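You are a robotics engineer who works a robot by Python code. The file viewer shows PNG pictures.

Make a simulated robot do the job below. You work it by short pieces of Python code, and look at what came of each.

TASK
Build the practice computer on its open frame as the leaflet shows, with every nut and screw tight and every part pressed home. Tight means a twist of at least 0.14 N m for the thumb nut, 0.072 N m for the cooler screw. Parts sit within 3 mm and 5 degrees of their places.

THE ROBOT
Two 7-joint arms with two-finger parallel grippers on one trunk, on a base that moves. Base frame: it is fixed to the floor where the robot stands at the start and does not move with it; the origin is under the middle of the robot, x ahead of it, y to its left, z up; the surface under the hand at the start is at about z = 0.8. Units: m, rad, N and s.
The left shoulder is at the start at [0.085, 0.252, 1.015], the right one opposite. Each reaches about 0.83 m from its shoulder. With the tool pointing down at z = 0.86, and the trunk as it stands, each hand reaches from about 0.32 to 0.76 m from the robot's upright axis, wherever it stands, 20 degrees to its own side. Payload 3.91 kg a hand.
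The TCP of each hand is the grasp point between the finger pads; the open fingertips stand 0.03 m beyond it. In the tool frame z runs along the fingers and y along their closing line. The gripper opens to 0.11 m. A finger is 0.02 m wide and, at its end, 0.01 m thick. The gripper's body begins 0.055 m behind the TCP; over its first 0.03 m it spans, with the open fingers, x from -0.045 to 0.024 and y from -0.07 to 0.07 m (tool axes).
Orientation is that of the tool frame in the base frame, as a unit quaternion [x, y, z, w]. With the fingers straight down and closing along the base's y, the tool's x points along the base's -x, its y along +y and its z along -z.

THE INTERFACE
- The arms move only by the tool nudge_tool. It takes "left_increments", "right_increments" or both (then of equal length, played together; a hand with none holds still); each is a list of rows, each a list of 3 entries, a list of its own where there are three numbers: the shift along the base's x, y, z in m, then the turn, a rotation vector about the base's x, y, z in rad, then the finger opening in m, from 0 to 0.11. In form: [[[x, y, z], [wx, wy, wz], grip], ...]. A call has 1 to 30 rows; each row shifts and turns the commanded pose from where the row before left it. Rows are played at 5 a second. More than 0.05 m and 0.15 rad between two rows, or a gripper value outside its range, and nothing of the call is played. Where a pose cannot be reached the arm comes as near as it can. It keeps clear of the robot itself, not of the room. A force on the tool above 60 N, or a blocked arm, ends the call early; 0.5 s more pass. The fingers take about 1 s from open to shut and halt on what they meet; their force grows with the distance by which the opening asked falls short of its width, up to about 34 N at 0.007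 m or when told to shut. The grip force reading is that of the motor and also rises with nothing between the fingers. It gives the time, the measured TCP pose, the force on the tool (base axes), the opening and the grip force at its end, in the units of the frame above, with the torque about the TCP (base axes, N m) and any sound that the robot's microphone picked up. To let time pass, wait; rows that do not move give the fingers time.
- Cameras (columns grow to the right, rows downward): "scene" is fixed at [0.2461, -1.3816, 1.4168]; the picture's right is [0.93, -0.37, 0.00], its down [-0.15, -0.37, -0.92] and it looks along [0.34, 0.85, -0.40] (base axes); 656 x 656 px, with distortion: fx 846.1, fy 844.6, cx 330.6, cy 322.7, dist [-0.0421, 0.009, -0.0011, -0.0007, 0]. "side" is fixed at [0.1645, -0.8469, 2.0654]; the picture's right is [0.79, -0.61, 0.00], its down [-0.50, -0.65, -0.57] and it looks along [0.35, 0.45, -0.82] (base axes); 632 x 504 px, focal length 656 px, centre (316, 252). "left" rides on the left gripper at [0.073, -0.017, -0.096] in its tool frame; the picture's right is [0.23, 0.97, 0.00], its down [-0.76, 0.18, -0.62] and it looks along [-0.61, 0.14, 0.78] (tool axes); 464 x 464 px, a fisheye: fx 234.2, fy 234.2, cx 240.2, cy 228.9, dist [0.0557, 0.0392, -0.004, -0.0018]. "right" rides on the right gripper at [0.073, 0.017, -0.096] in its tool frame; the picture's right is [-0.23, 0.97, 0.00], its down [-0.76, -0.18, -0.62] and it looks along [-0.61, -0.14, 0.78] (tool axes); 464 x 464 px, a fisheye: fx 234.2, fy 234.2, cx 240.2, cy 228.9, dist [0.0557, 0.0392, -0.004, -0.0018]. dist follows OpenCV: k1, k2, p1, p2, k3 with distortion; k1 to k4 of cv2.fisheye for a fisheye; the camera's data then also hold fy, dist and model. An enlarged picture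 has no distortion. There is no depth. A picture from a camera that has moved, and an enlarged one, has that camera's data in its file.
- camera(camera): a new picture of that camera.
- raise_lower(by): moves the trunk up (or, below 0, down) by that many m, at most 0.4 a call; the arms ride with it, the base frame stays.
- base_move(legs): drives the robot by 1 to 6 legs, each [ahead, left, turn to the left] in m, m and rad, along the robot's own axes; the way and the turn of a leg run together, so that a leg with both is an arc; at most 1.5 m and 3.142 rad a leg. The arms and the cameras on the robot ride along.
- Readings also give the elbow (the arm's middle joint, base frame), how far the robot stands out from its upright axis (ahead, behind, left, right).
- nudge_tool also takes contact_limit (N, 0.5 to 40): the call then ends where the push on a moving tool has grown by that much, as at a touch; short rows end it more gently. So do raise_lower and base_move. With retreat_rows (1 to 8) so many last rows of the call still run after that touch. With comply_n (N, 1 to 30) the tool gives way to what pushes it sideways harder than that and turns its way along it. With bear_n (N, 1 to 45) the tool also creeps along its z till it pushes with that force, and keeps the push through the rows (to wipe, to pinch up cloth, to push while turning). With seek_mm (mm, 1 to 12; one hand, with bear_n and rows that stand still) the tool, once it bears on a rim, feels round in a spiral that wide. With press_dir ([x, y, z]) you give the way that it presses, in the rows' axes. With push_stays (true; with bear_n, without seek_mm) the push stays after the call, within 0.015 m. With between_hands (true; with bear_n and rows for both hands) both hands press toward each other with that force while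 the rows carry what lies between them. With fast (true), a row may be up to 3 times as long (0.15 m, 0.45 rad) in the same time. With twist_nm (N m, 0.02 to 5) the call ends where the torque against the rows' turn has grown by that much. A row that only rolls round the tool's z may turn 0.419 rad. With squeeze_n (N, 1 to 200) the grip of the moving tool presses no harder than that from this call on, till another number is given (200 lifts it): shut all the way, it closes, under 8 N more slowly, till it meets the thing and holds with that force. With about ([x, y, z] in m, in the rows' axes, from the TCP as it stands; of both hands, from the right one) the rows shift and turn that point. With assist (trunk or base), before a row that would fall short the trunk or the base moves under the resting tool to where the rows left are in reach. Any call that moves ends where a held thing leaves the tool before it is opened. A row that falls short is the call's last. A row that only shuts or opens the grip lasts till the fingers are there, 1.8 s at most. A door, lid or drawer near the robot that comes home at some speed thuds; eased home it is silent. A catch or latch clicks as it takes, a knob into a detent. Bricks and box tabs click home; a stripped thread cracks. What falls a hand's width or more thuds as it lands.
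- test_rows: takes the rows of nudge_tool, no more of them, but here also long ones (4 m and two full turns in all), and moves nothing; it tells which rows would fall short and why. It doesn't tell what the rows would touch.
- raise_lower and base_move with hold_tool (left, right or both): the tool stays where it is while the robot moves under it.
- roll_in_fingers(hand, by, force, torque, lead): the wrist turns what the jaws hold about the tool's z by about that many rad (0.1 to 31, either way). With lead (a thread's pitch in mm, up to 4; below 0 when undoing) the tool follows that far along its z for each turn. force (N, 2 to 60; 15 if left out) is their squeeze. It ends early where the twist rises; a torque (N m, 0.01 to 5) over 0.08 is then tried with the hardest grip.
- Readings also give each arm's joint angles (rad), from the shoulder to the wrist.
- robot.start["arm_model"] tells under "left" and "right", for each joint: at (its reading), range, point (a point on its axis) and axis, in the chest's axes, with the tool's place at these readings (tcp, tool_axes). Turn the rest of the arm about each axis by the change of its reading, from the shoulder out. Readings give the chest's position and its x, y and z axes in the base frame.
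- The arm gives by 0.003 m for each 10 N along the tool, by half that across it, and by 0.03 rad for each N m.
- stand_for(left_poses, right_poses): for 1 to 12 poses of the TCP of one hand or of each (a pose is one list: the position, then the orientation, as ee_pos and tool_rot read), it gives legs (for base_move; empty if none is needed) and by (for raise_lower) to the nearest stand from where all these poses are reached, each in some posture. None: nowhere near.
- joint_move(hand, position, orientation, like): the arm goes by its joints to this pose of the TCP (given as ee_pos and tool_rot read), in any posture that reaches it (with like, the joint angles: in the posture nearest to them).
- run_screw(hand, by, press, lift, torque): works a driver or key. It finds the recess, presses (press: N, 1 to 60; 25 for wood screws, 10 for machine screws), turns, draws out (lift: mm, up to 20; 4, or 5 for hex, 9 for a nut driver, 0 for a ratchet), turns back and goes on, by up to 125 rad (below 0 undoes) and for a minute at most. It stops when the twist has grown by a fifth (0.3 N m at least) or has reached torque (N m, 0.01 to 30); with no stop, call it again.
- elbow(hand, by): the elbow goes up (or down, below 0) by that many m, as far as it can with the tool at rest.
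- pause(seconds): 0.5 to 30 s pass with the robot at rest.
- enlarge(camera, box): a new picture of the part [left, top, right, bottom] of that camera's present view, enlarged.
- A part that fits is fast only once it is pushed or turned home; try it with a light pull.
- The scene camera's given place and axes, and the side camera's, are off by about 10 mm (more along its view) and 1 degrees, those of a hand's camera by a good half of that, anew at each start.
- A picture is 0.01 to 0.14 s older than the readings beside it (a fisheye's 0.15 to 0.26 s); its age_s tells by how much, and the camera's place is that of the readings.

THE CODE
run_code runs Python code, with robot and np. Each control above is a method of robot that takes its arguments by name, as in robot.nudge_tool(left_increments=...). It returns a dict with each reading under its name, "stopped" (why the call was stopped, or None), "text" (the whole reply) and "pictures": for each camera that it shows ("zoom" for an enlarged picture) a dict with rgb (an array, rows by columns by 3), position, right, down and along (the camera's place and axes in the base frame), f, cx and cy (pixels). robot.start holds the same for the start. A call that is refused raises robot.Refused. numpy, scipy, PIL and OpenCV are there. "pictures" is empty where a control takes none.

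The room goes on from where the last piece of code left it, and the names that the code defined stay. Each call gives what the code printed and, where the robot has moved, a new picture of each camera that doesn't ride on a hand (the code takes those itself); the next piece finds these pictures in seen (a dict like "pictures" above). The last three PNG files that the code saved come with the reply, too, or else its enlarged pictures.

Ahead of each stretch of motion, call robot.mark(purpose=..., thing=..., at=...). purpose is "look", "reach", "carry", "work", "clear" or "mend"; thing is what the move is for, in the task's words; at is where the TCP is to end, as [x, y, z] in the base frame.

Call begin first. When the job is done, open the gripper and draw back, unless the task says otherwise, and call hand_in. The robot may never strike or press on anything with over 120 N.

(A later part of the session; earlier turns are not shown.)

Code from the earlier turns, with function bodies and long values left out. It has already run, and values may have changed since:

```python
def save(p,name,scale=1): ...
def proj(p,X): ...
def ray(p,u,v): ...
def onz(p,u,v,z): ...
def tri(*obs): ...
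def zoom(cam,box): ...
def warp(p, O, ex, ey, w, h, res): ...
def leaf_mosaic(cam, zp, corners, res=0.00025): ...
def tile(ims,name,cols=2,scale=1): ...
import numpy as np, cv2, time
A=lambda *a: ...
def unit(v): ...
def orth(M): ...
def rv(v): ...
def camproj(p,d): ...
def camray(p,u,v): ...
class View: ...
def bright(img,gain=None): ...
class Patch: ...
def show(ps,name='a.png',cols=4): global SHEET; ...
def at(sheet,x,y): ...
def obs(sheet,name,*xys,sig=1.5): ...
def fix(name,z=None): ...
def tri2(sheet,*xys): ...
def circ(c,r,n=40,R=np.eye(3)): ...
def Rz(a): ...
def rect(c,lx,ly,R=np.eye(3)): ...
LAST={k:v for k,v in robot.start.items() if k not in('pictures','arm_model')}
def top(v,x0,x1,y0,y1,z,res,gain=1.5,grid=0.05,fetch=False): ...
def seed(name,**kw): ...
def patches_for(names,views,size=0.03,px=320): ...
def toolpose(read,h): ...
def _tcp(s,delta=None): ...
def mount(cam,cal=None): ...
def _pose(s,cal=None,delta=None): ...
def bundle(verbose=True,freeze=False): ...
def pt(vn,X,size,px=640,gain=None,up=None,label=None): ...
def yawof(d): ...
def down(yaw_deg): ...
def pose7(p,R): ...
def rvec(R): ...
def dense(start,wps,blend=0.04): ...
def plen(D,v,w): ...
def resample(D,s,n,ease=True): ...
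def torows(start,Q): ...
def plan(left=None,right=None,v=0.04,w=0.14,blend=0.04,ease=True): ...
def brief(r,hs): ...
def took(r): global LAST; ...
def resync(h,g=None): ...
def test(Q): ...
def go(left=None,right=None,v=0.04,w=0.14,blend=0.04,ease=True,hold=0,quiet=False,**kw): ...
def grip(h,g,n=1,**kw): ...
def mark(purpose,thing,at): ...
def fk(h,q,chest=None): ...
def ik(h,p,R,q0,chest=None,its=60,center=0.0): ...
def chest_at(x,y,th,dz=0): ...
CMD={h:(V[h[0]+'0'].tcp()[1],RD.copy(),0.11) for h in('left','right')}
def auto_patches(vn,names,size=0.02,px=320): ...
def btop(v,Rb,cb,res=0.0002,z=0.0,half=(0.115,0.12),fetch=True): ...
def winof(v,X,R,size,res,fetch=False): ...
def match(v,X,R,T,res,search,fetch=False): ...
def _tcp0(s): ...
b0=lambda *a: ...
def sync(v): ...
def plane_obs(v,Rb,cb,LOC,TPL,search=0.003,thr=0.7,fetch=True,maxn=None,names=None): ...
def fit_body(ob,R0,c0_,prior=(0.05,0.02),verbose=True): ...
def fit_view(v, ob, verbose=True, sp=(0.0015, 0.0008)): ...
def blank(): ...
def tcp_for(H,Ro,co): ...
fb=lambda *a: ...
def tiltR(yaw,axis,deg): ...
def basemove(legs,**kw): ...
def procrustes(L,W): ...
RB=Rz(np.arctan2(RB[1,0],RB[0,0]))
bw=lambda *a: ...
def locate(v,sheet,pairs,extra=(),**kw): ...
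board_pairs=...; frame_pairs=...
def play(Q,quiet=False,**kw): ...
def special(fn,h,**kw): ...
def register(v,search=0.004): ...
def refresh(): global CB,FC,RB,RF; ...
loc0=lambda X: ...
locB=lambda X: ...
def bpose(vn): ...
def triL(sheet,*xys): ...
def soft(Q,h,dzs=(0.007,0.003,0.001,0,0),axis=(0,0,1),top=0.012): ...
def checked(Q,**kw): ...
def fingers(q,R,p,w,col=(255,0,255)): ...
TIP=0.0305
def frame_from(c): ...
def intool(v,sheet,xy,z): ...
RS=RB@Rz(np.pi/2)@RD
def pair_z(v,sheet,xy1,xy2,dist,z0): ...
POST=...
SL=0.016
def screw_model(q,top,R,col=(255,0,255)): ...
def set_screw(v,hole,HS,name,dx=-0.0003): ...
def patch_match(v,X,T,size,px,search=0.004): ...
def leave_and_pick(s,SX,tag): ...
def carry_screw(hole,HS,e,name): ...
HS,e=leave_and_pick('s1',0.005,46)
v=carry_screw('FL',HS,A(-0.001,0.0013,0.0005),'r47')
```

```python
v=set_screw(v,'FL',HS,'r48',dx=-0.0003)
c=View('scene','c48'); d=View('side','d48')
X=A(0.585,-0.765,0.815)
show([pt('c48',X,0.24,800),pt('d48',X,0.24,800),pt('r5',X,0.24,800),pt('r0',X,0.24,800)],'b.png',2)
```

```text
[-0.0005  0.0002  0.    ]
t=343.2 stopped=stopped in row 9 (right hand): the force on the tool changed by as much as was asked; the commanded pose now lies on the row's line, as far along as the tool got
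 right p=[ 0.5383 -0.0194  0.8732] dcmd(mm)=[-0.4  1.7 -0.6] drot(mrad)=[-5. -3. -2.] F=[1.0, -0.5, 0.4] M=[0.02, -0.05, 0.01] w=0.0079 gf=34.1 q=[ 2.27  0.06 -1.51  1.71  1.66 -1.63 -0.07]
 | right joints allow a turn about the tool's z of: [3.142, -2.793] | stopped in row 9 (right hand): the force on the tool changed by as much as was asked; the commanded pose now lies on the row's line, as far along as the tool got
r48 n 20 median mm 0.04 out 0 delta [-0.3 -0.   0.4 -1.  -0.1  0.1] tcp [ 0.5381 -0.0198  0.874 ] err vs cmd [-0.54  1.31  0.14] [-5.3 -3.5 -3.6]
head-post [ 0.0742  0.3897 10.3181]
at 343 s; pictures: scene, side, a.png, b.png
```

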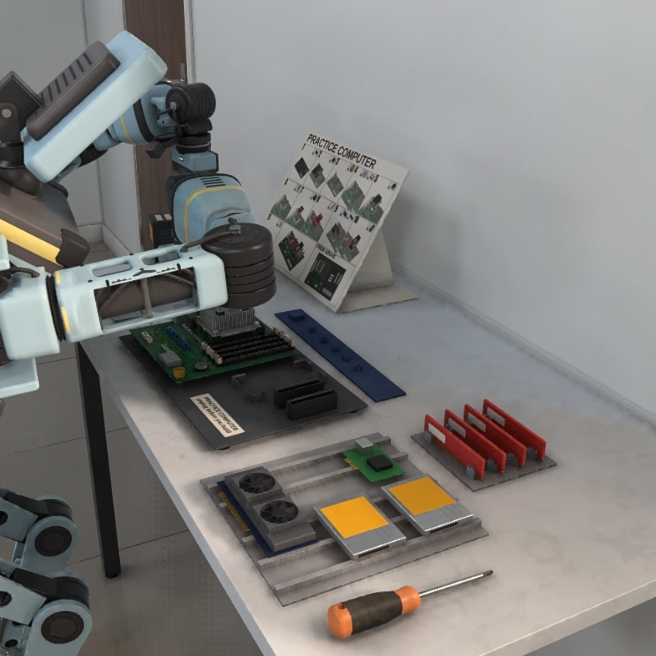

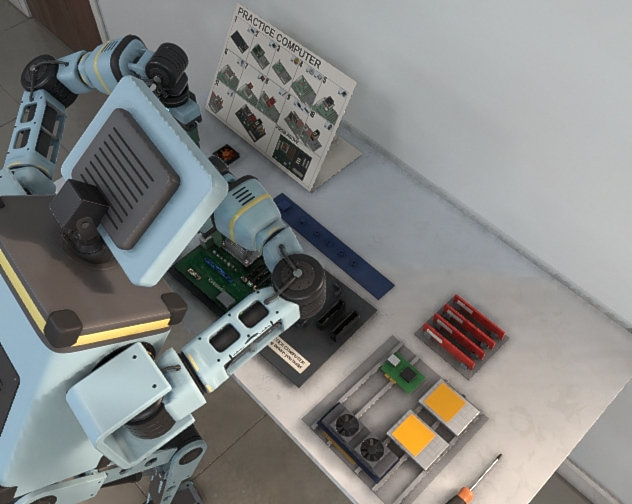

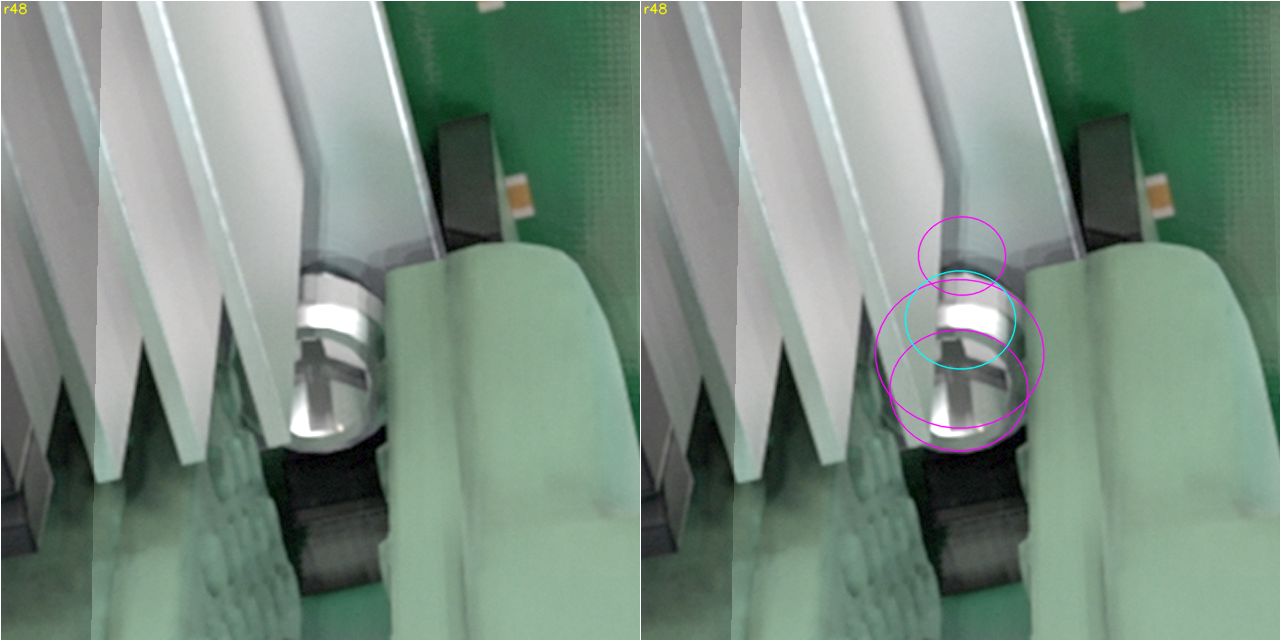

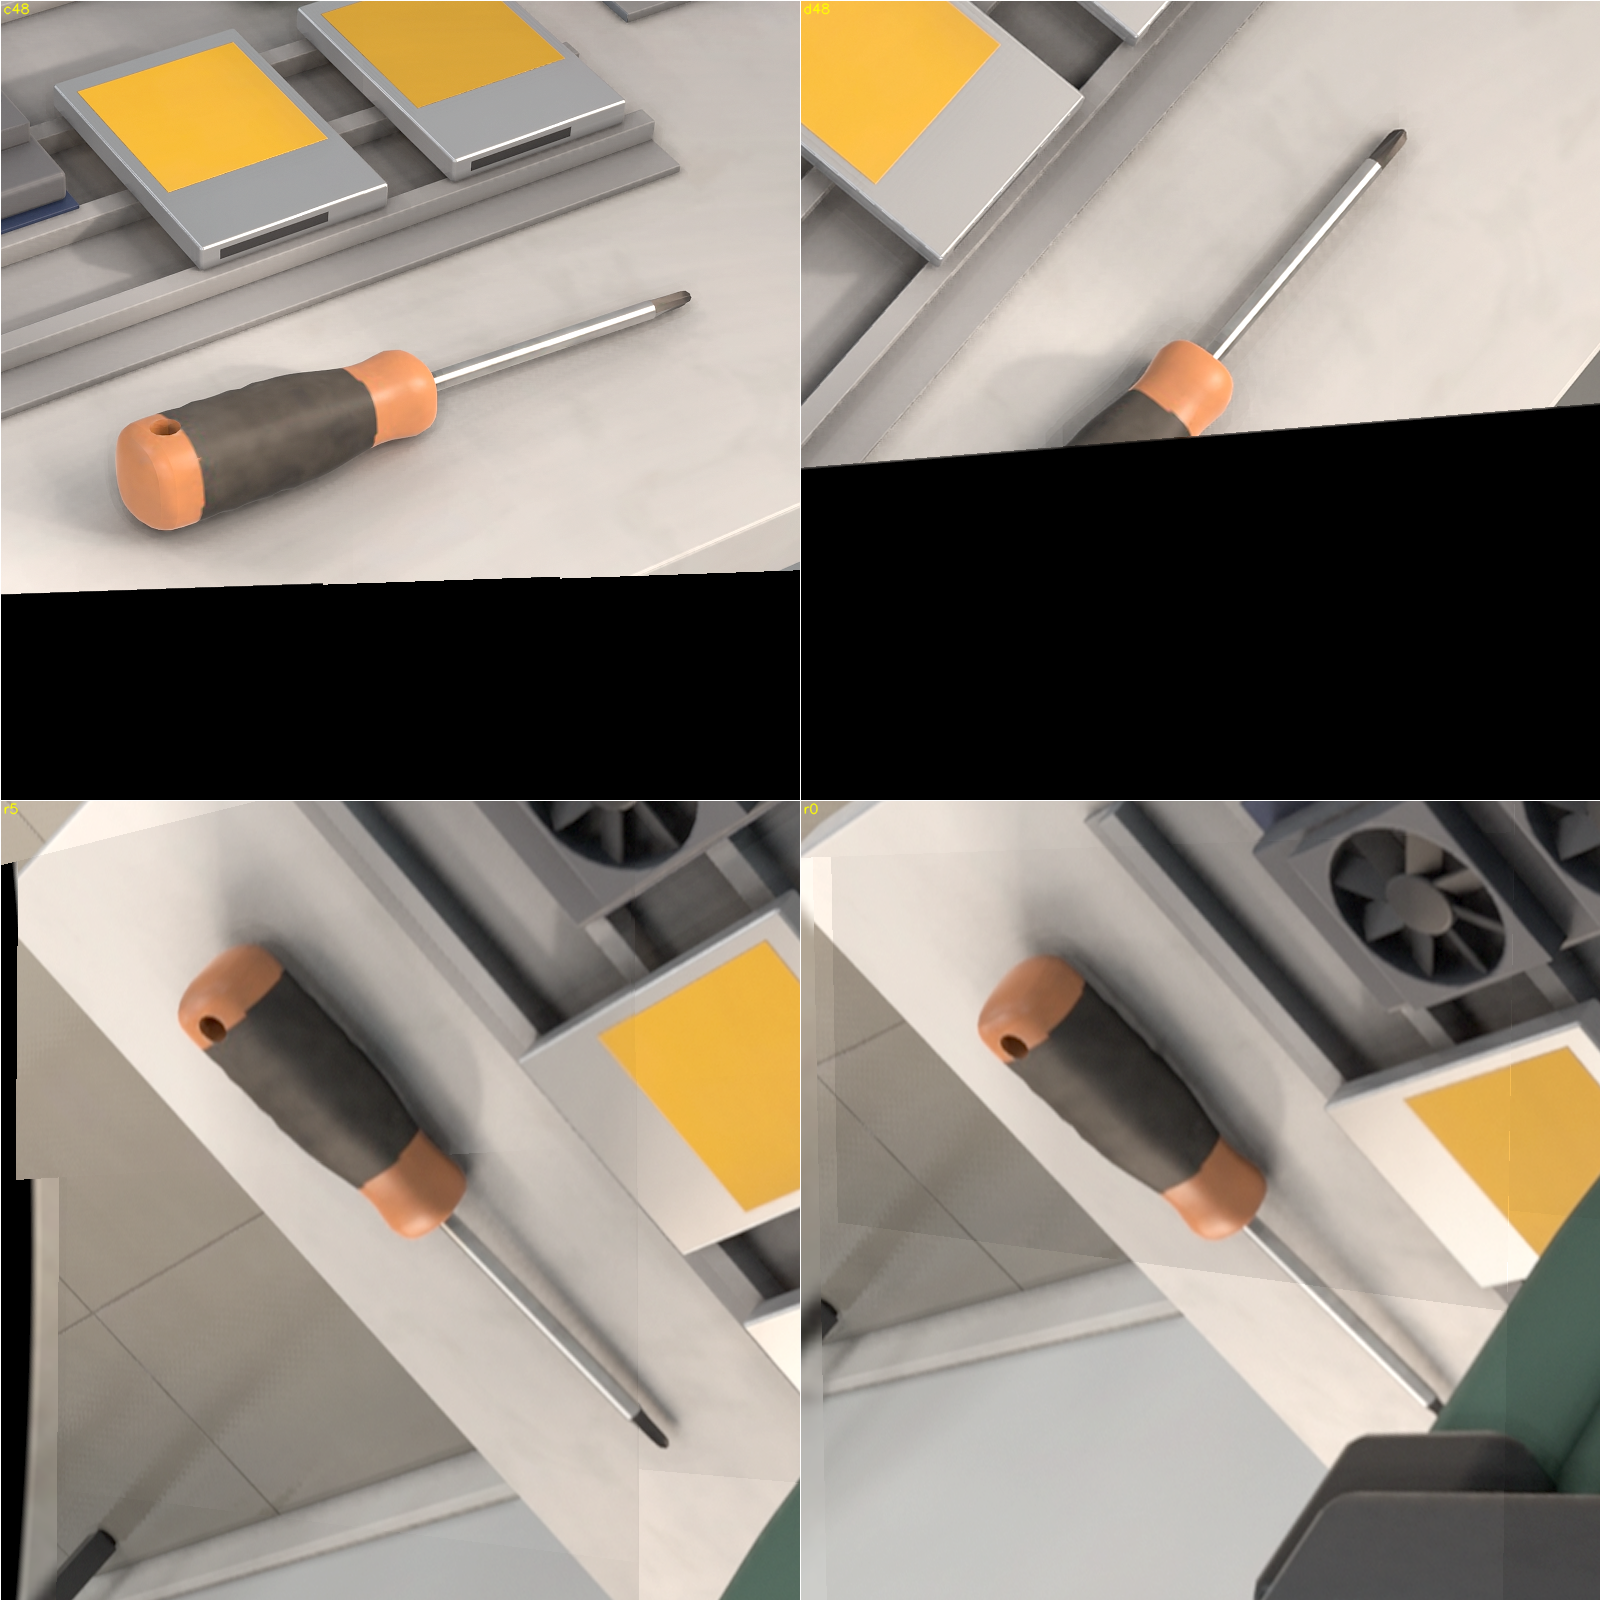

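```python
tipX=tri2('b',(691,296),(1405,130),(667,1446))
bandX=tri2('b',(654,309),(1375,164),(636,1416))
holeX=tri2('b',(165,426),(212,1029),(1014,1046))
# axis from the shaft lines in two views
def plane_of(sheet,a,b):
    q,u,w=at(sheet,*a); o,d1=q.world(u,w); q,u,w=at(sheet,*b); o,d2=q.world(u,w); return unit(np.cross(d1,d2)),o
def line_from(planes):
    N=np.array([n for n,o in planes]); dvec=np.linalg.svd(N)[2][-1]; b=np.array([n@o for n,o in planes])
    X=np.linalg.lstsq(np.vstack([N,dvec]),np.append(b,0),rcond=None)[0]; return X,dvec
X0,dv=line_from([plane_of('b',(437,381),(654,309)),plane_of('b',(1218,356),(1375,164)),plane_of('b',(447,1222),(636,1416))]); dv*=np.sign(dv[0])
def on_line(sheet,xy,X0,dv):
    q,u,w=at(sheet,*xy); o,d=q.world(u,w); t=np.linalg.lstsq(np.stack([dv,-d],1),o-X0,rcond=None)[0]; return X0+dv*t[0],float(np.linalg.norm(X0+dv*t[0]-o-d*t[1]))
DT=X0+dv*((tipX-X0)@dv); print(DT,dv)
for nm,xy in [('shaft root d',(1218,356)),('end r5',(203,965)),('end c',(140,478)),('w',(330,1040)),('w',(262,1115)),('w',(400,1110)),('w',(330,1165)),('rear',(283,968)),('rear',(207,1050)),('neck',(420,1132)),('neck',(364,1190)),('collar',(464,1178)),('collar',(404,1236)),('c top',(300,373)),('c bot',(325,473)),('c rear top',(170,412)),('c rear bot',(200,520)),('c collar top',(395,350)),('c collar bot',(420,434)),('d collar',(1172,341)),('d collar',(1232,392))]:
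    X,dist=on_line('b',xy,X0,dv); print(nm,'from tip %.1f r %.1f'%((DT-X)@dv*1000,dist*1000))
blank()
```

```text
(array([ 0.6981, -0.7471,  0.8048]), [0.3, 0.2, 0.4])
(array([ 0.6833, -0.7486,  0.8058]), [0.3, 0.5, 0.3])
(array([ 0.5086, -0.7645,  0.8313]), [0.1, 0.1, 0.1])
[ 0.6981 -0.7469  0.8049] [ 0.9912  0.1165 -0.0632]
shaft root d from tip 98.8 r 0.4
end r5 from tip 205.6 r 2.1
end c from tip 200.9 r 1.4
w from tip 164.2 r 13.3
w from tip 162.6 r 16.4
w from tip 134.8 r 13.7
w from tip 137.7 r 12.6
rear from tip 188.9 r 18.1
rear from tip 187.4 r 14.4
neck from tip 125.8 r 13.4
neck from tip 125.2 r 10.6
collar from tip 106.4 r 13.2
collar from tip 106.6 r 11.8
c top from tip 141.2 r 15.7
c bot from tip 144.0 r 14.8
c rear top from tip 185.4 r 16.8
c rear bot from tip 187.4 r 15.7
c collar top from tip 108.1 r 13.3
c collar bot from tip 109.3 r 13.2
d collar from tip 104.7 r 13.1
d collar from tip 105.0 r 10.6
at 343 s; pictures: z.png
```

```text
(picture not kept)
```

```python
DV=dv.copy(); DTIP=DT.copy()
yd=unit(np.cross(A(0,0,1.),DV)); zd=np.cross(-DV,yd)
RG=np.stack([-DV,yd,zd],1); print(RG)
SG=0.130; DZ=0.019   # grip station from the tip; axis at tool z
GD=DTIP-DV*SG-zd*DZ; print(GD, 'tips z',(GD+zd*TIP)[2])
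def handover(c,theta,az):
    # c: right grip point on the axis; driver leans by theta, handle toward azimuth az (deg from +x)
    a=np.radians(az); t=np.radians(theta); u=A(np.cos(a)*np.sin(t),np.sin(a)*np.sin(t),np.cos(t))  # to handle end
    z=A(np.cos(a)*np.cos(t),np.sin(a)*np.cos(t),-np.sin(t)); Rr=np.stack([u,np.cross(z,u),z],1)
    Rl=np.stack([-Rr[:,1],z,-u],1)
    return (A(c)-z*DZ,Rr),(A(c)+u*(0.182-SG),Rl),A(c)-u*SG
ql=LAST['left_joint angles']; qr=[2.1,1.48,-1.47,1.25,1.55,-1.6,-0.23]
for c in((0.56,-0.2,1.0),(0.58,-0.17,1.0),(0.6,-0.2,1.0)):
    for th in(30,45):
        for az in(90,75):
            (p1,R1),(p2,R2),tip=handover(c,th,az)
            q,e_,m,el=ik('right',p1,R1,qr,center=0.03); q2,e2,m2,el2=ik('left',p2,R2,ql,center=0.03)
            print(c,th,az,np.linalg.det(R2).round(1),'R %.3f %.2f'%(e_,m),np.round(q,2),np.round(el,2),'L %.3f %.2f'%(e2,m2),np.round(q2,2),np.round(el2,2),np.round(tip,2))
blank()
```

```text
[[-0.9912 -0.1168 -0.0628]
 [-0.1165  0.9932 -0.0074]
 [ 0.0632  0.     -0.998 ]]
[ 0.5704 -0.7619  0.8321] tips z 0.8016420172394532
(0.56, -0.2, 1.0) 30 90 1.0 R 0.000 0.41 [ 2.24  1.1  -1.35  2.1   2.34 -0.92  2.45] [ 0.38 -0.62  1.03] L 0.000 0.52 [ 2.45  0.22 -1.29  1.66 -1.25  1.35 -1.61] [0.52 0.21 1.11] [ 0.56 -0.26  0.89]
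(0.56, -0.2, 1.0) 30 75 1.0 R 0.000 0.14 [ 2.34  1.17 -1.43  2.27  2.05 -0.73  2.86] [ 0.36 -0.63  1.04] L 0.000 0.56 [ 2.41  0.17 -1.26  1.54 -1.15  1.44 -1.94] [0.52 0.2  1.1 ] [ 0.54 -0.26  0.89]
(0.56, -0.2, 1.0) 45 90 1.0 R 0.000 0.34 [ 2.35  0.99 -1.34  2.06  2.18 -1.14  2.66] [ 0.41 -0.6   1.06] L 0.000 0.63 [ 2.34  0.37 -1.26  1.84 -1.29  1.09 -1.62] [0.52 0.26 1.07] [ 0.56 -0.29  0.91]
(0.56, -0.2, 1.0) 45 75 1.0 R 0.000 0.00 [ 2.51  1.04 -1.49  2.19  2.02 -0.99  3.  ] [ 0.38 -0.61  1.08] L 0.000 0.69 [ 2.28  0.31 -1.21  1.66 -1.11  1.23 -2.  ] [0.53 0.24 1.05] [ 0.54 -0.29  0.91]
(0.58, -0.17, 1.0) 30 90 1.0 R 0.000 0.48 [ 2.26  0.99 -1.38  2.03  2.3  -0.88  2.48] [ 0.41 -0.6   1.04] L 0.000 0.54 [ 2.43  0.29 -1.28  1.66 -1.23  1.38 -1.68] [0.52 0.23 1.1 ] [ 0.58 -0.24  0.89]
(0.58, -0.17, 1.0) 30 75 1.0 R 0.000 0.08 [ 2.38  1.06 -1.49  2.21  1.99 -0.68  2.92] [ 0.39 -0.61  1.05] L 0.000 0.54 [ 2.4   0.24 -1.25  1.53 -1.13  1.47 -2.01] [0.52 0.22 1.09] [ 0.56 -0.23  0.89]
(0.58, -0.17, 1.0) 45 90 1.0 R 0.000 0.32 [ 2.36  0.88 -1.36  1.98  2.14 -1.12  2.69] [ 0.43 -0.57  1.06] L 0.000 0.65 [ 2.31  0.44 -1.25  1.82 -1.25  1.13 -1.71] [0.51 0.28 1.06] [ 0.58 -0.26  0.91]
(0.58, -0.17, 1.0) 45 75 1.0 R 0.000 0.00 [ 2.62  0.93 -1.64  2.12  2.04 -0.89  3.  ] [ 0.41 -0.59  1.11] L 0.000 0.70 [ 2.26  0.37 -1.2   1.64 -1.08  1.27 -2.08] [0.52 0.26 1.05] [ 0.56 -0.26  0.91]
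(0.6, -0.2, 1.0) 30 90 1.0 R 0.000 0.51 [ 2.22  1.02 -1.34  1.95  2.35 -0.97  2.38] [ 0.4  -0.61  1.03] L 0.000 0.54 [ 2.43  0.19 -1.29  1.51 -1.25  1.38 -1.73] [0.52 0.2  1.1 ] [ 0.6  -0.26  0.89]
(0.6, -0.2, 1.0) 30 75 1.0 R 0.000 0.24 [ 2.32  1.1  -1.44  2.13  2.1  -0.75  2.76] [ 0.38 -0.62  1.04] L 0.000 0.53 [ 2.4   0.14 -1.27  1.37 -1.15  1.48 -2.07] [0.53 0.18 1.1 ] [ 0.58 -0.26  0.89]
(0.6, -0.2, 1.0) 45 90 1.0 R 0.000 0.42 [ 2.33  0.92 -1.34  1.91  2.18 -1.18  2.58] [ 0.42 -0.58  1.05] L 0.000 0.65 [ 2.31  0.34 -1.26  1.69 -1.26  1.13 -1.75] [0.52 0.25 1.06] [ 0.6  -0.29  0.91]
(0.6, -0.2, 1.0) 45 75 1.0 R 0.000 0.07 [ 2.39  0.98 -1.39  2.05  1.99 -1.06  2.93] [ 0.41 -0.6   1.06] L 0.000 0.66 [ 2.27  0.26 -1.21  1.49 -1.1   1.28 -2.12] [0.53 0.23 1.05] [ 0.58 -0.29  0.91]
at 343 s; pictures: z.png
```

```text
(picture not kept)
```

```python
DZ=0.0215; GD=DTIP-DV*SG-zd*DZ
pc,Rc,g=CMD['right']; e=A(-0.001,0.001,0.0005)
mark('clear','cooler screw',pc+A(0,0,0.06))
play({'right':[(pc,Rc,0.015)]*2},quiet=True)
mark('reach','screwdriver',GD)
Q=plan(right=[(pc+A(0,0,0.07),),(GD+A(0,0,0.11)-e,RG,0.046),(GD+A(0,0,0.035+0.012)-e,)],blend=[0.02,0.05],v=0.045)
checked(soft(Q,'right',dzs=(0.007,0.003,0.001,0,0)))
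v=View('right','r49'); c=View('scene','c49'); R,p=v.tcp(); print(p-CMD['right'][0])
q=pt('r49',DTIP-DV*0.115,0.24,900); q.line([DTIP,DTIP-DV*0.206]); 
for s in(0.099,0.12,0.14,0.206): q.line([DTIP-DV*s+yd*0.02,DTIP-DV*s-yd*0.02])
show([q],'a.png')
```

```text
test 26 rows: every row is in reach
t=349.3 stopped=None
 right p=[ 0.5698 -0.7624  0.8686] dcmd(mm)=[-1.8  0.5 -0.5] drot(mrad)=[-2. -1. -3.] F=[0.0, 0.2, 0.2] M=[-0.02, 0.0, -0.03] w=0.0459 gf=0.1 q=[ 2.16  1.38 -1.39  1.14  1.48 -1.77 -0.36]
 | right joints allow a turn about the tool's z of: [3.316, -2.618]
[-0.0018  0.0007  0.0002]
at 349 s; pictures: scene, side, a.png
```

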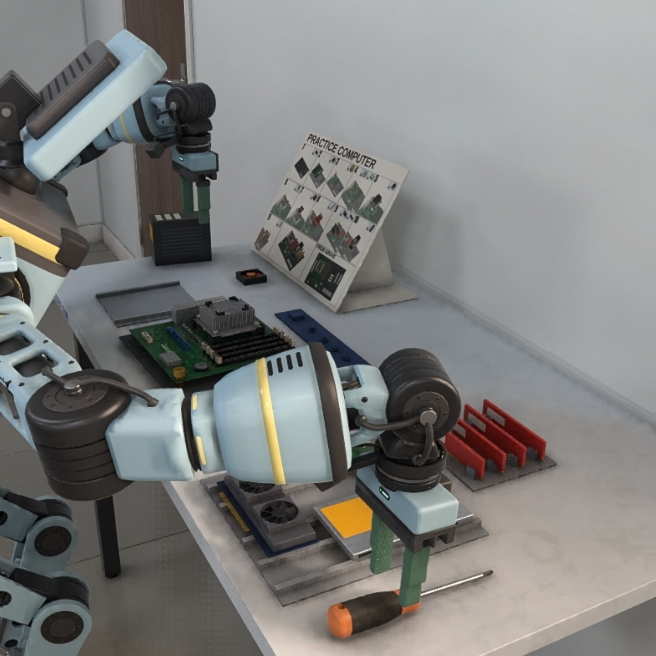

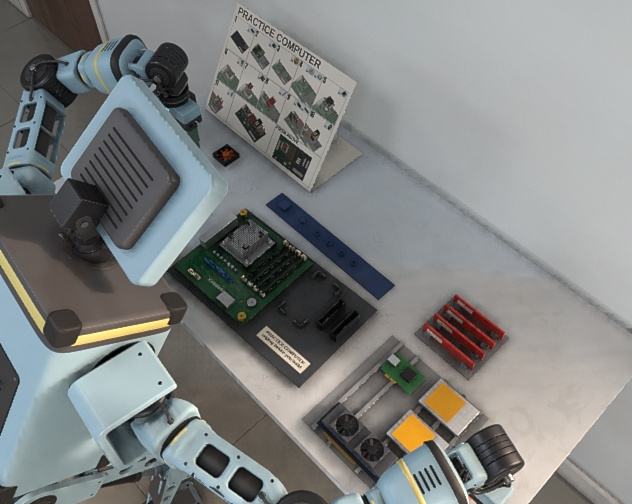

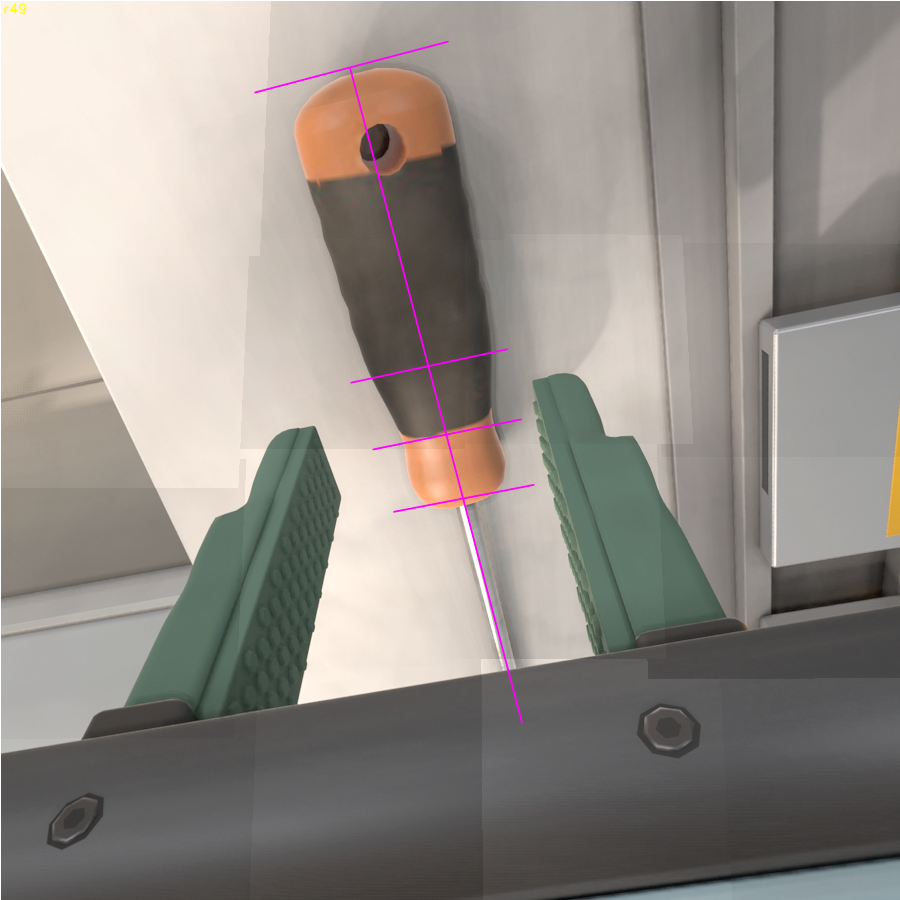

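```python
v.mosaic([270,40,464,290])
e=p-CMD['right'][0]
go(right=[(GD-A(-0.0015,0.0003,0.0003),)],v=0.012,hold=1)
r=grip('right',0.0); assert 0.02<r['right_width']<0.034
(p1,R1),(p2,R2),tipH=handover((0.59,-0.18,1.0),35,95)
u=-R2[:,2]
pc,Rc,g=CMD['right']
mark('carry','screwdriver',p1)
Q=plan(right=[(pc+A(0,0,0.13),),(A(0.60,-0.45,1.0),rv(0.55*rvec(R1@Rc.T))@Rc),(p1,R1)],left=[(p2+u*0.075,R2,0.052)],blend=[0.08,0.15],v=0.04,w=0.13)
for h in Q: Q[h]+=[Q[h][-1]]*3
checked(Q); print(LAST['left_elbow'],LAST['right_elbow'])
vr=View('right','r50'); vl=View('left','l50'); c=View('scene','c50'); d=View('side','d50')
R,p=vr.tcp(); ax=R[:,0]; X=p+R[:,2]*DZ
ps=[]
for vn in('r50','l50','c50','d50'):
    q=pt(vn,X-ax*0.02,0.24,720); q.line([X-ax*SG,X+ax*(0.206-SG)]); ps.append(q)
show(ps,'a.png',2)
```

```text
t=350.6 stopped=None
 right p=[ 0.5719 -0.7619  0.8313] dcmd(mm)=[-0.2  0.3 -3. ] drot(mrad)=[-2. -1. -5.] F=[-0.1, -0.2, 0.2] M=[0.02, 0.01, 0.01] w=0.0459 gf=0.1 q=[ 2.08  1.38 -1.41  1.15  1.5  -1.67 -0.35]
 | right joints allow a turn about the tool's z of: [3.316, -2.618]
t=351.4 stopped=None
 right p=[ 0.5719 -0.7617  0.8314] dcmd(mm)=[-0.2  0.5 -2.9] drot(mrad)=[-2. -1. -3.] F=[-0.2, 0.7, 0.7] M=[0.04, 0.01, 0.0] w=0.0288 gf=33.8 q=[ 2.08  1.38 -1.41  1.15  1.5  -1.67 -0.35]
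 | left_mean force: [-0.13, 0.1, 0.01] | right_mean force: [0.17, 0.36, 0.04] | right joints allow a turn about the tool's z of: [3.316, -2.618]
test 22 rows: every row is in reach
t=356.0 stopped=None
 left p=[ 0.5862 -0.1092  1.1039] dcmd(mm)=[ 2.5 -1.8 -0.1] drot(mrad)=[-1. -0. -1.] F=[0.0, 0.2, -0.2] M=[0.01, 0.02, 0.05] w=0.0522 gf=0.2 q=[ 2.5   0.38 -1.22  1.64 -1.16  1.39 -1.65]
 right p=[ 0.5896 -0.1968  1.0111] dcmd(mm)=[-1.9  0.7 -1.2] drot(mrad)=[ 1.  2. -3.] F=[-0.3, 0.0, -0.8] M=[0.01, 0.0, 0.02] w=0.0288 gf=33.6 q=[ 2.51  0.95 -1.66  1.92  2.49 -0.96  2.28]
 | left_mean force: [-0.06, -0.14, 0.29] | right_mean force: [0.06, 0.02, -0.96] | left joints allow a turn about the tool's z of: [1.396, -4.887] | right joints allow a turn about the tool's z of: [1.047, -5.76]
[0.5039, 0.2654, 1.1204] [0.4062, -0.5906, 1.0816]
at 356 s; pictures: scene, side, a.png
```

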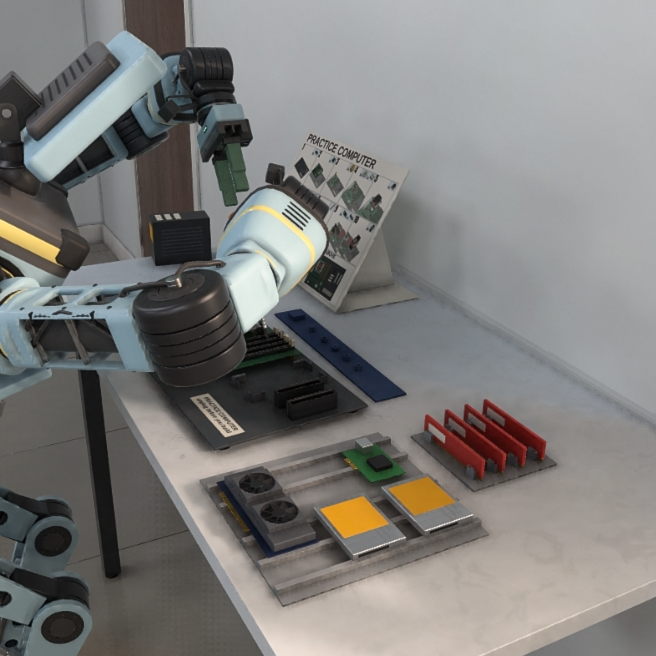

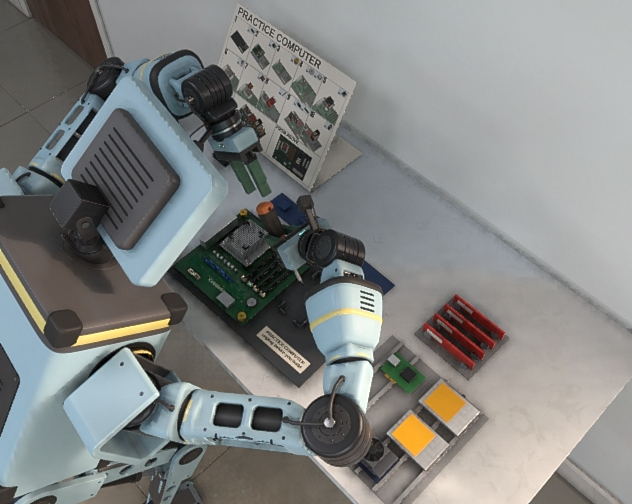

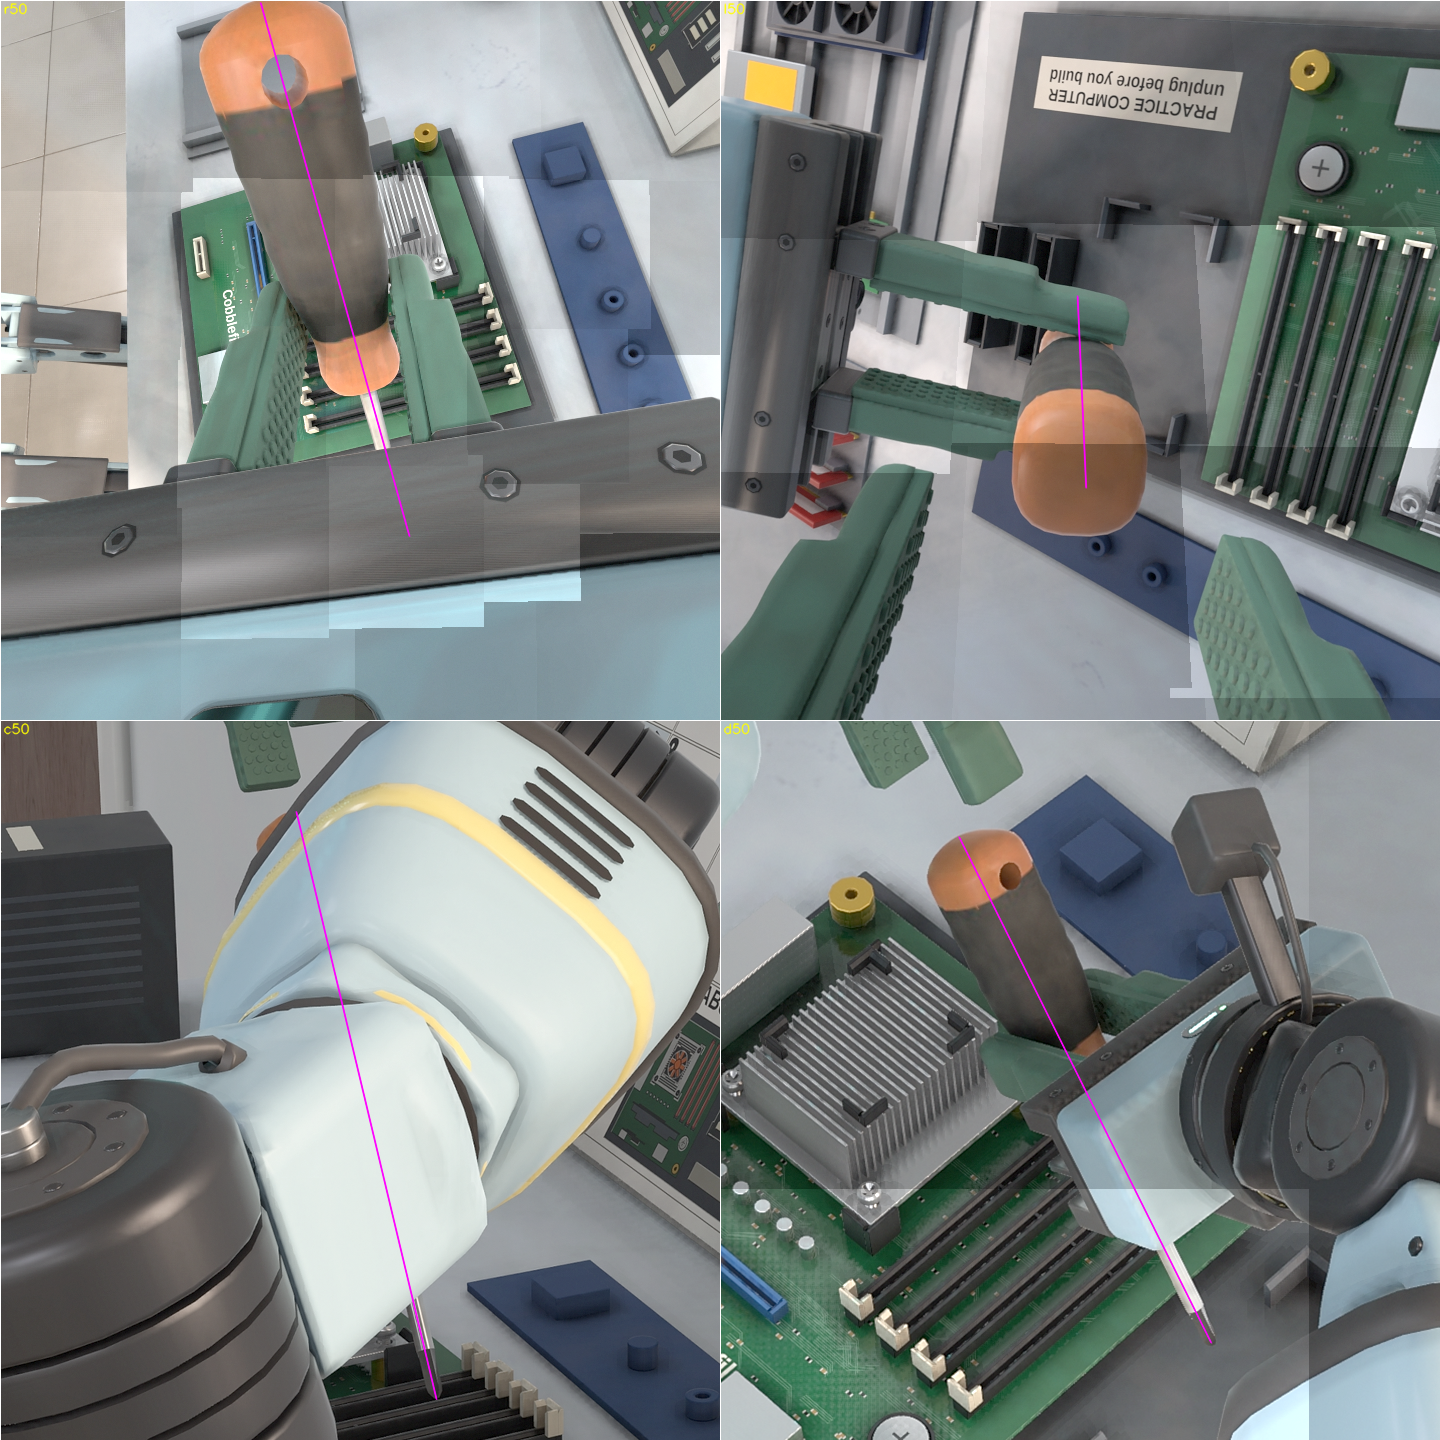

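```python
fit_view(vl,board_pairs(vl)+frame_pairs(vl)); 
pr_=board_pairs(vr); print(len(pr_))
if len(pr_)>3: fit_view(vr,pr_)
R,p=vr.tcp(); ax=R[:,0]; X=p+R[:,2]*0.0185
show([pt('c50',X-ax*0.115,0.05,480),pt('d50',X-ax*0.115,0.05,480),pt('r50',X-ax*0.05,0.05,480),pt('r50',X+ax*0.058,0.06,480),pt('l50',X+ax*0.062,0.06,480),pt('d50',X+ax*0.058,0.06,480)],'a.png',3)
```

```text
l50 n 39 median mm 0.07 out 0 delta [ 2.8  0.1 -0.8 -0.4 -1.5  0.9] tcp [ 0.5858 -0.111   1.1052] err vs cmd [ 2.14 -3.54  1.16] [ 1.2  0.5 -0.5]
11
r50 n 11 median mm 0.03 out 0 delta [-0.6 -0.1 -0.1  0.1 -1.3 -0.2] tcp [ 0.5898 -0.1982  1.0117] err vs cmd [-1.77 -0.65 -0.66] [ 1.   2.4 -2.5]
at 356 s; pictures: a.png
```

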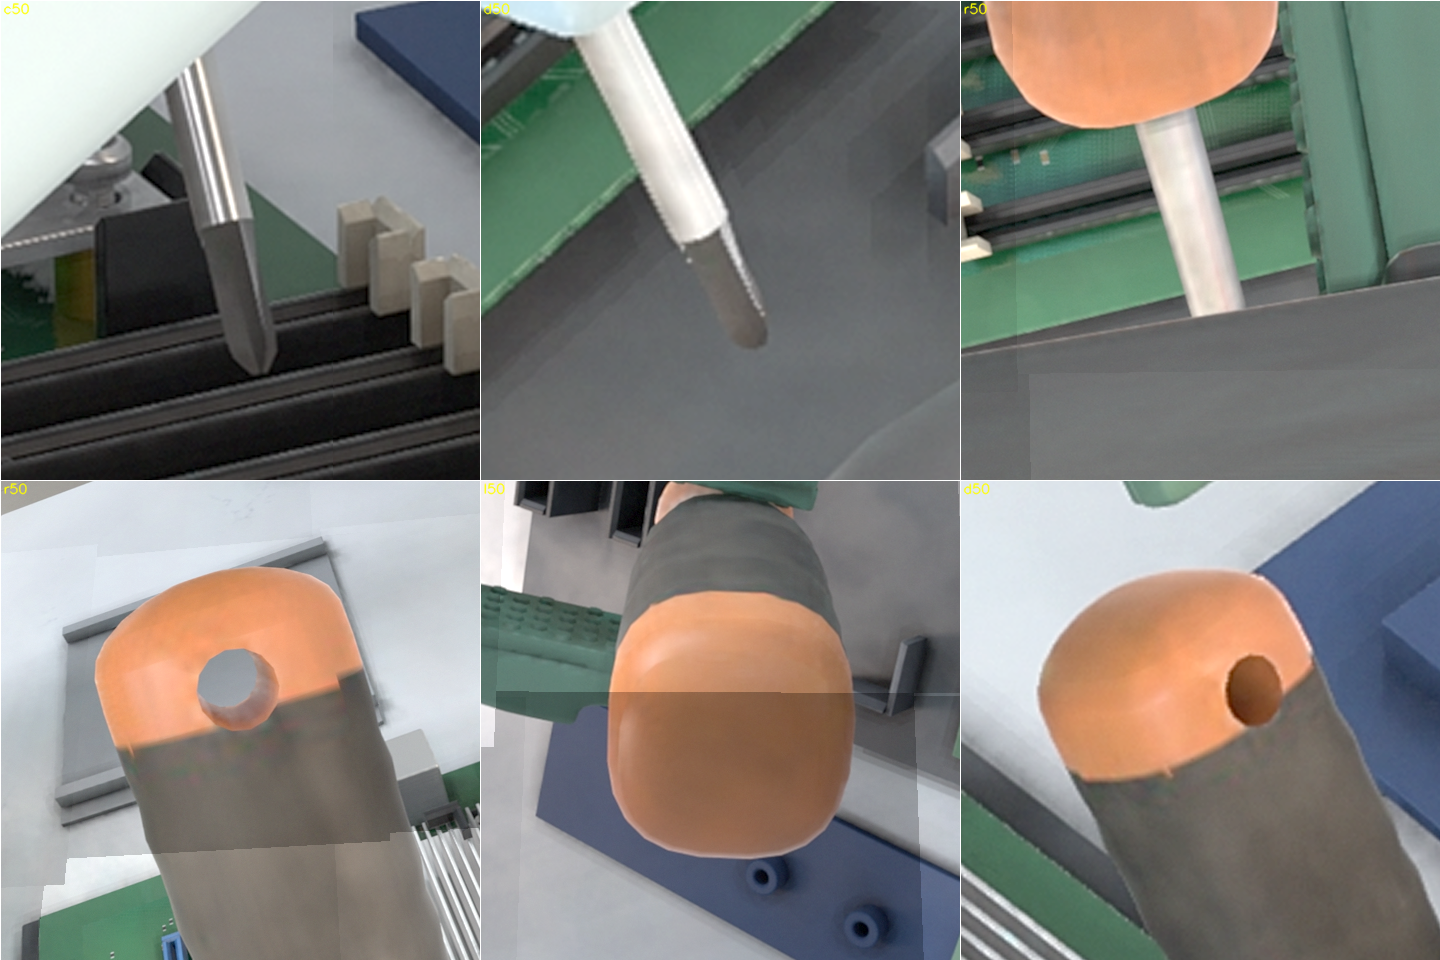

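```python
tipX=tri2('a',(260,374),(757,347)); hX=tri2('a',(231.5,695),(731,722),(1176,695))
X0,dv=line_from([plane_of('a',(184,70),(260,374)),plane_of('a',(603,28),(757,347)),plane_of('a',(1168,120),(1217,314))]); dv*=np.sign(dv@(tipX-hX))
R,p=vr.tcp(); print('shaft dir in right tool',dv@R,'tip',(tipX-p)@R*1000,'handle',(hX-p)@R*1000,'handle axis',unit(tipX-hX)@R, np.linalg.norm(tipX-hX))
zl=unit(tipX-hX); yl=unit(R[:,2]-zl*(R[:,2]@zl)); Rl=np.stack([np.cross(yl,zl),yl,zl],1); pl=tipX-zl*0.182
print(pl,p2,rvec(Rl@R2.T))
Rv,pv=vl.tcp(); e=pv-CMD['left'][0]
mark('reach','screwdriver',pl)
r=go(left=[(pl-zl*0.06-e,Rl),(pl-e,Rl,0.046)],v=0.012,blend=0.005,hold=3)
vr=View('right','r51'); vl=View('left','l51'); c=View('scene','c51'); d=View('side','d51')
fit_view(vl,board_pairs(vl)+frame_pairs(vl)); Rv,pv=vl.tcp(); print('tip in left',(tipX-pv)@Rv*1000,'handle',(hX-pv)@Rv*1000)
q=pt('l51',pv+Rv[:,2]*0.03,0.09); q.line([pv-Rv[:,2]*0.024,pv+Rv[:,2]*0.182]); q2=pt('r51',pl,0.1); fingers(q2,Rv,pv,0.046); q2.line([pv-Rv[:,2]*0.024,pv+Rv[:,2]*0.182]); show([q,q2],'a.png')
```

```text
(array([ 0.5936, -0.2552,  0.8942]), [0.1, 0.1])
(array([ 0.5852, -0.1466,  1.0506]), [0.4, 0.4, 0.5])
shaft dir in right tool [-0.9993 -0.0152 -0.0352] tip [-128.9861   -0.7052   20.442 ] handle [61.5677 -0.2595 20.1526] handle axis [-1.     -0.0023  0.0015] 0.1905545218049779
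[ 0.5856 -0.1515  1.0436] [ 0.5874 -0.1503  1.0426] [ 0.0023  0.0045 -0.0039]
t=358.3 stopped=None
 left p=[ 0.5861 -0.1489  1.0434] dcmd(mm)=[ 2.6 -0.9  1. ] drot(mrad)=[-1. -4.  5.] F=[-0.5, 0.4, 0.3] M=[0.0, 0.01, 0.04] w=0.0472 gf=0.0 q=[ 2.44  0.32 -1.31  1.7  -1.26  1.26 -1.6 ]
 | left_mean force: [-0.27, -0.27, 0.12] | right_mean force: [0.0, 0.01, -0.8] | left joints allow a turn about the tool's z of: [1.396, -4.887]
l51 n 38 median mm 0.05 out 0 delta [ 3.8  0.  -1.  -1.  -1.3 -0.1] tcp [ 0.5853 -0.1493  1.0427] err vs cmd [ 1.87 -1.32  0.26] [ 0.3 -3.1  3.7]
tip in left [  0.7805  -2.3532 182.5379] handle [-0.1109 -2.348  -8.0145]
at 358 s; pictures: scene, side, a.png
```

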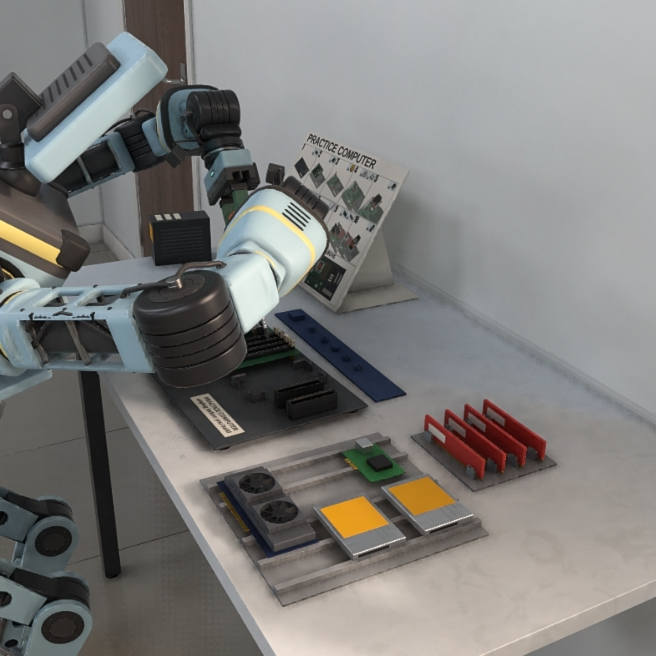

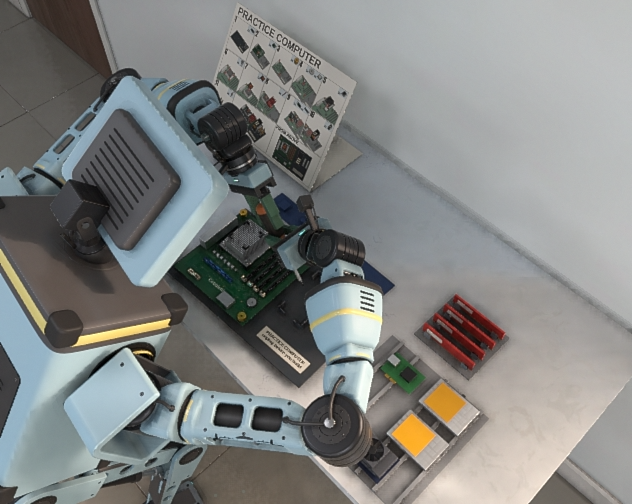

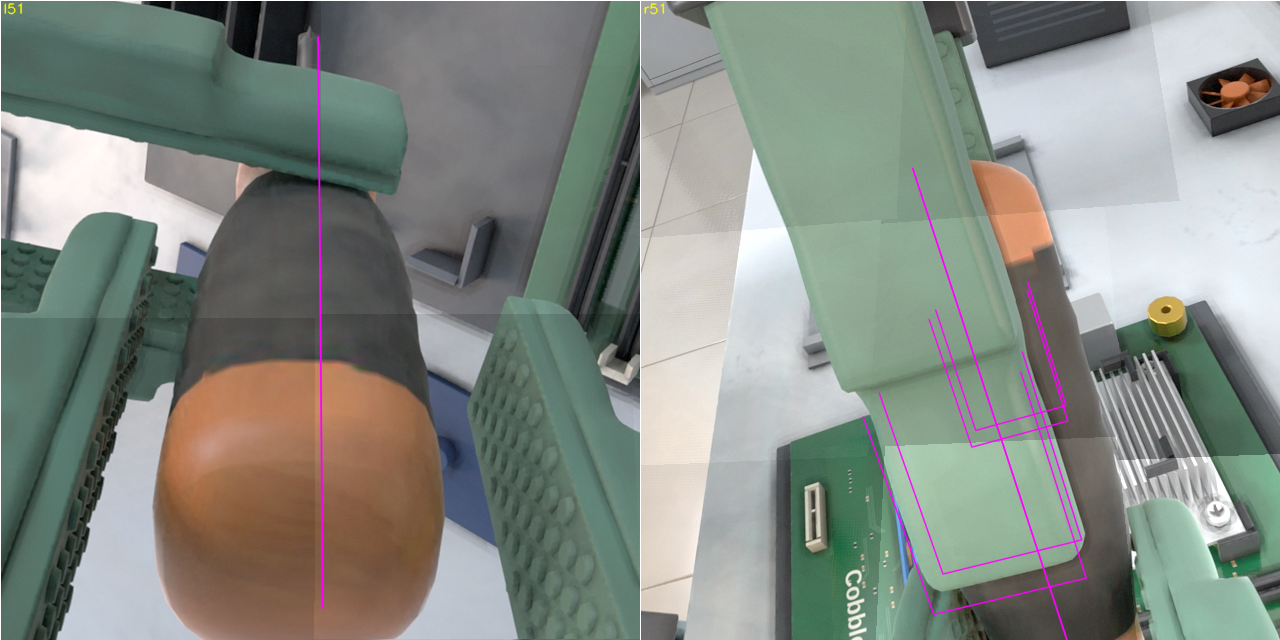

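```python
pc,Rc,g=CMD['left']; Rn=rv(Rv[:,1]*0.0045)@Rc
p1_=pc+Rv[:,1]*(-0.0022)
r=play({'left':[(p1_,Rn,0.046),(p1_,Rn,0.046),(p1_,Rn,0.0)]})
if r['left_finger_force']<20: r=grip('left',0.0)
assert 0.026<r['left_width']<0.037
HAND_L=CMD['left']; HAND_R=CMD['right']
pr,Rr,g=CMD['right']; WR=pr-Rr[:,2]*0.07+A(0.01,-0.14,-0.03)
mark('clear','screwdriver',WR)
play({'right':[(pr,Rr,0.05)]*2},quiet=True)
go(right=[(pr-Rr[:,2]*0.06,),(WR,None,0.06)],blend=0.02)
HEAD=lambda n: bw(*POST[n])+A(0,0,0.0104)
eL=A(0.0015,-0.001,0)
T=HEAD('RR')+A(0,0,0.1825+0.012)-eL
mark('carry','screwdriver',T)
Q=plan(left=[(T+A(0,-0.003,0.035),down(55)),(T+A(0,0,0.012),)],blend=0.012,v=0.03,w=0.12)
checked(soft(Q,'left',dzs=(0.007,0.003,0.001,0,0,0))); print(LAST['left_elbow'])
def look_tip(n,tag,HT):
    vl=View('left','l%s'%tag); vr=View('right','r%s'%tag); c=View('scene','c%s'%tag); d=View('side','d%s'%tag)
    fit_view(vl,board_pairs(vl)+frame_pairs(vl)); R,p=vl.tcp(); X=p+R@HT; print('tip-head',(X-HEAD(n))*1000,'tilt',R[:,2]*1000)
    ps=[pt(v.name,(X+HEAD(n))/2+A(0,0,0.002),0.04,400).dots([X],r=2).dots([HEAD(n)],(0,255,255),r=2) for v in(vl,vr,c,d)]
    show(ps,'a.png'); return vl,vr
HT=A(0,0,0.1825); vl,vr=look_tip('RR',52,HT)
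```

```text
t=359.7 stopped=None
 left p=[ 0.5869 -0.1504  1.0448] dcmd(mm)=[ 3.3 -0.6  1.1] drot(mrad)=[-1.  0. -2.] F=[-0.2, -0.2, -1.1] M=[-0.01, -0.01, 0.01] w=0.0289 gf=34.3 q=[ 2.43  0.31 -1.3   1.68 -1.25  1.27 -1.61]
 | left_mean force: [-0.1, -0.07, 0.21] | right_mean force: [-0.01, -0.01, -0.64] | left joints allow a turn about the tool's z of: [1.396, -4.887]
t=362.9 stopped=None
 right p=[ 0.6067 -0.3961  1.0197] dcmd(mm)=[ 0.2 -1.4 -2.8] drot(mrad)=[ 2.  3. -1.] F=[0.2, 0.3, 0.4] M=[0.02, 0.01, -0.04] w=0.0597 gf=0.0 q=[ 2.45  1.23 -1.58  1.63  2.58 -1.46  1.96]
 | right joints allow a turn about the tool's z of: [1.047, -5.236]
test 17 rows: every row is in reach
t=366.3 stopped=None
 left p=[ 0.6245 -0.0867  1.0428] dcmd(mm)=[0.9 0.3 0.9] drot(mrad)=[ 3. -1. -2.] F=[0.5, 0.1, -0.6] M=[-0.03, -0.02, -0.02] w=0.0289 gf=33.7 q=[ 2.66  0.14 -1.58  1.33 -1.12  1.74 -0.96]
 | left_mean force: [0.24, -0.04, -1.23] | right_mean force: [0.1, 0.09, -0.02] | left joints allow a turn about the tool's z of: [2.094, -4.014]
[0.4959, 0.1858, 1.1673]
l52 n 27 median mm 0.03 out 0 delta [-0.2  0.6  0.1 -0.  -0.1  0.7] tcp [ 0.6257 -0.0877  1.0424] err vs cmd [ 2.09 -0.68  0.52] [ 1.2  0.1 -1.2]
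tip-head [ 0.5655  0.5403 12.5154] tilt [  -0.1383    1.2205 -999.9992]
at 366 s; pictures: scene, side, a.png
```

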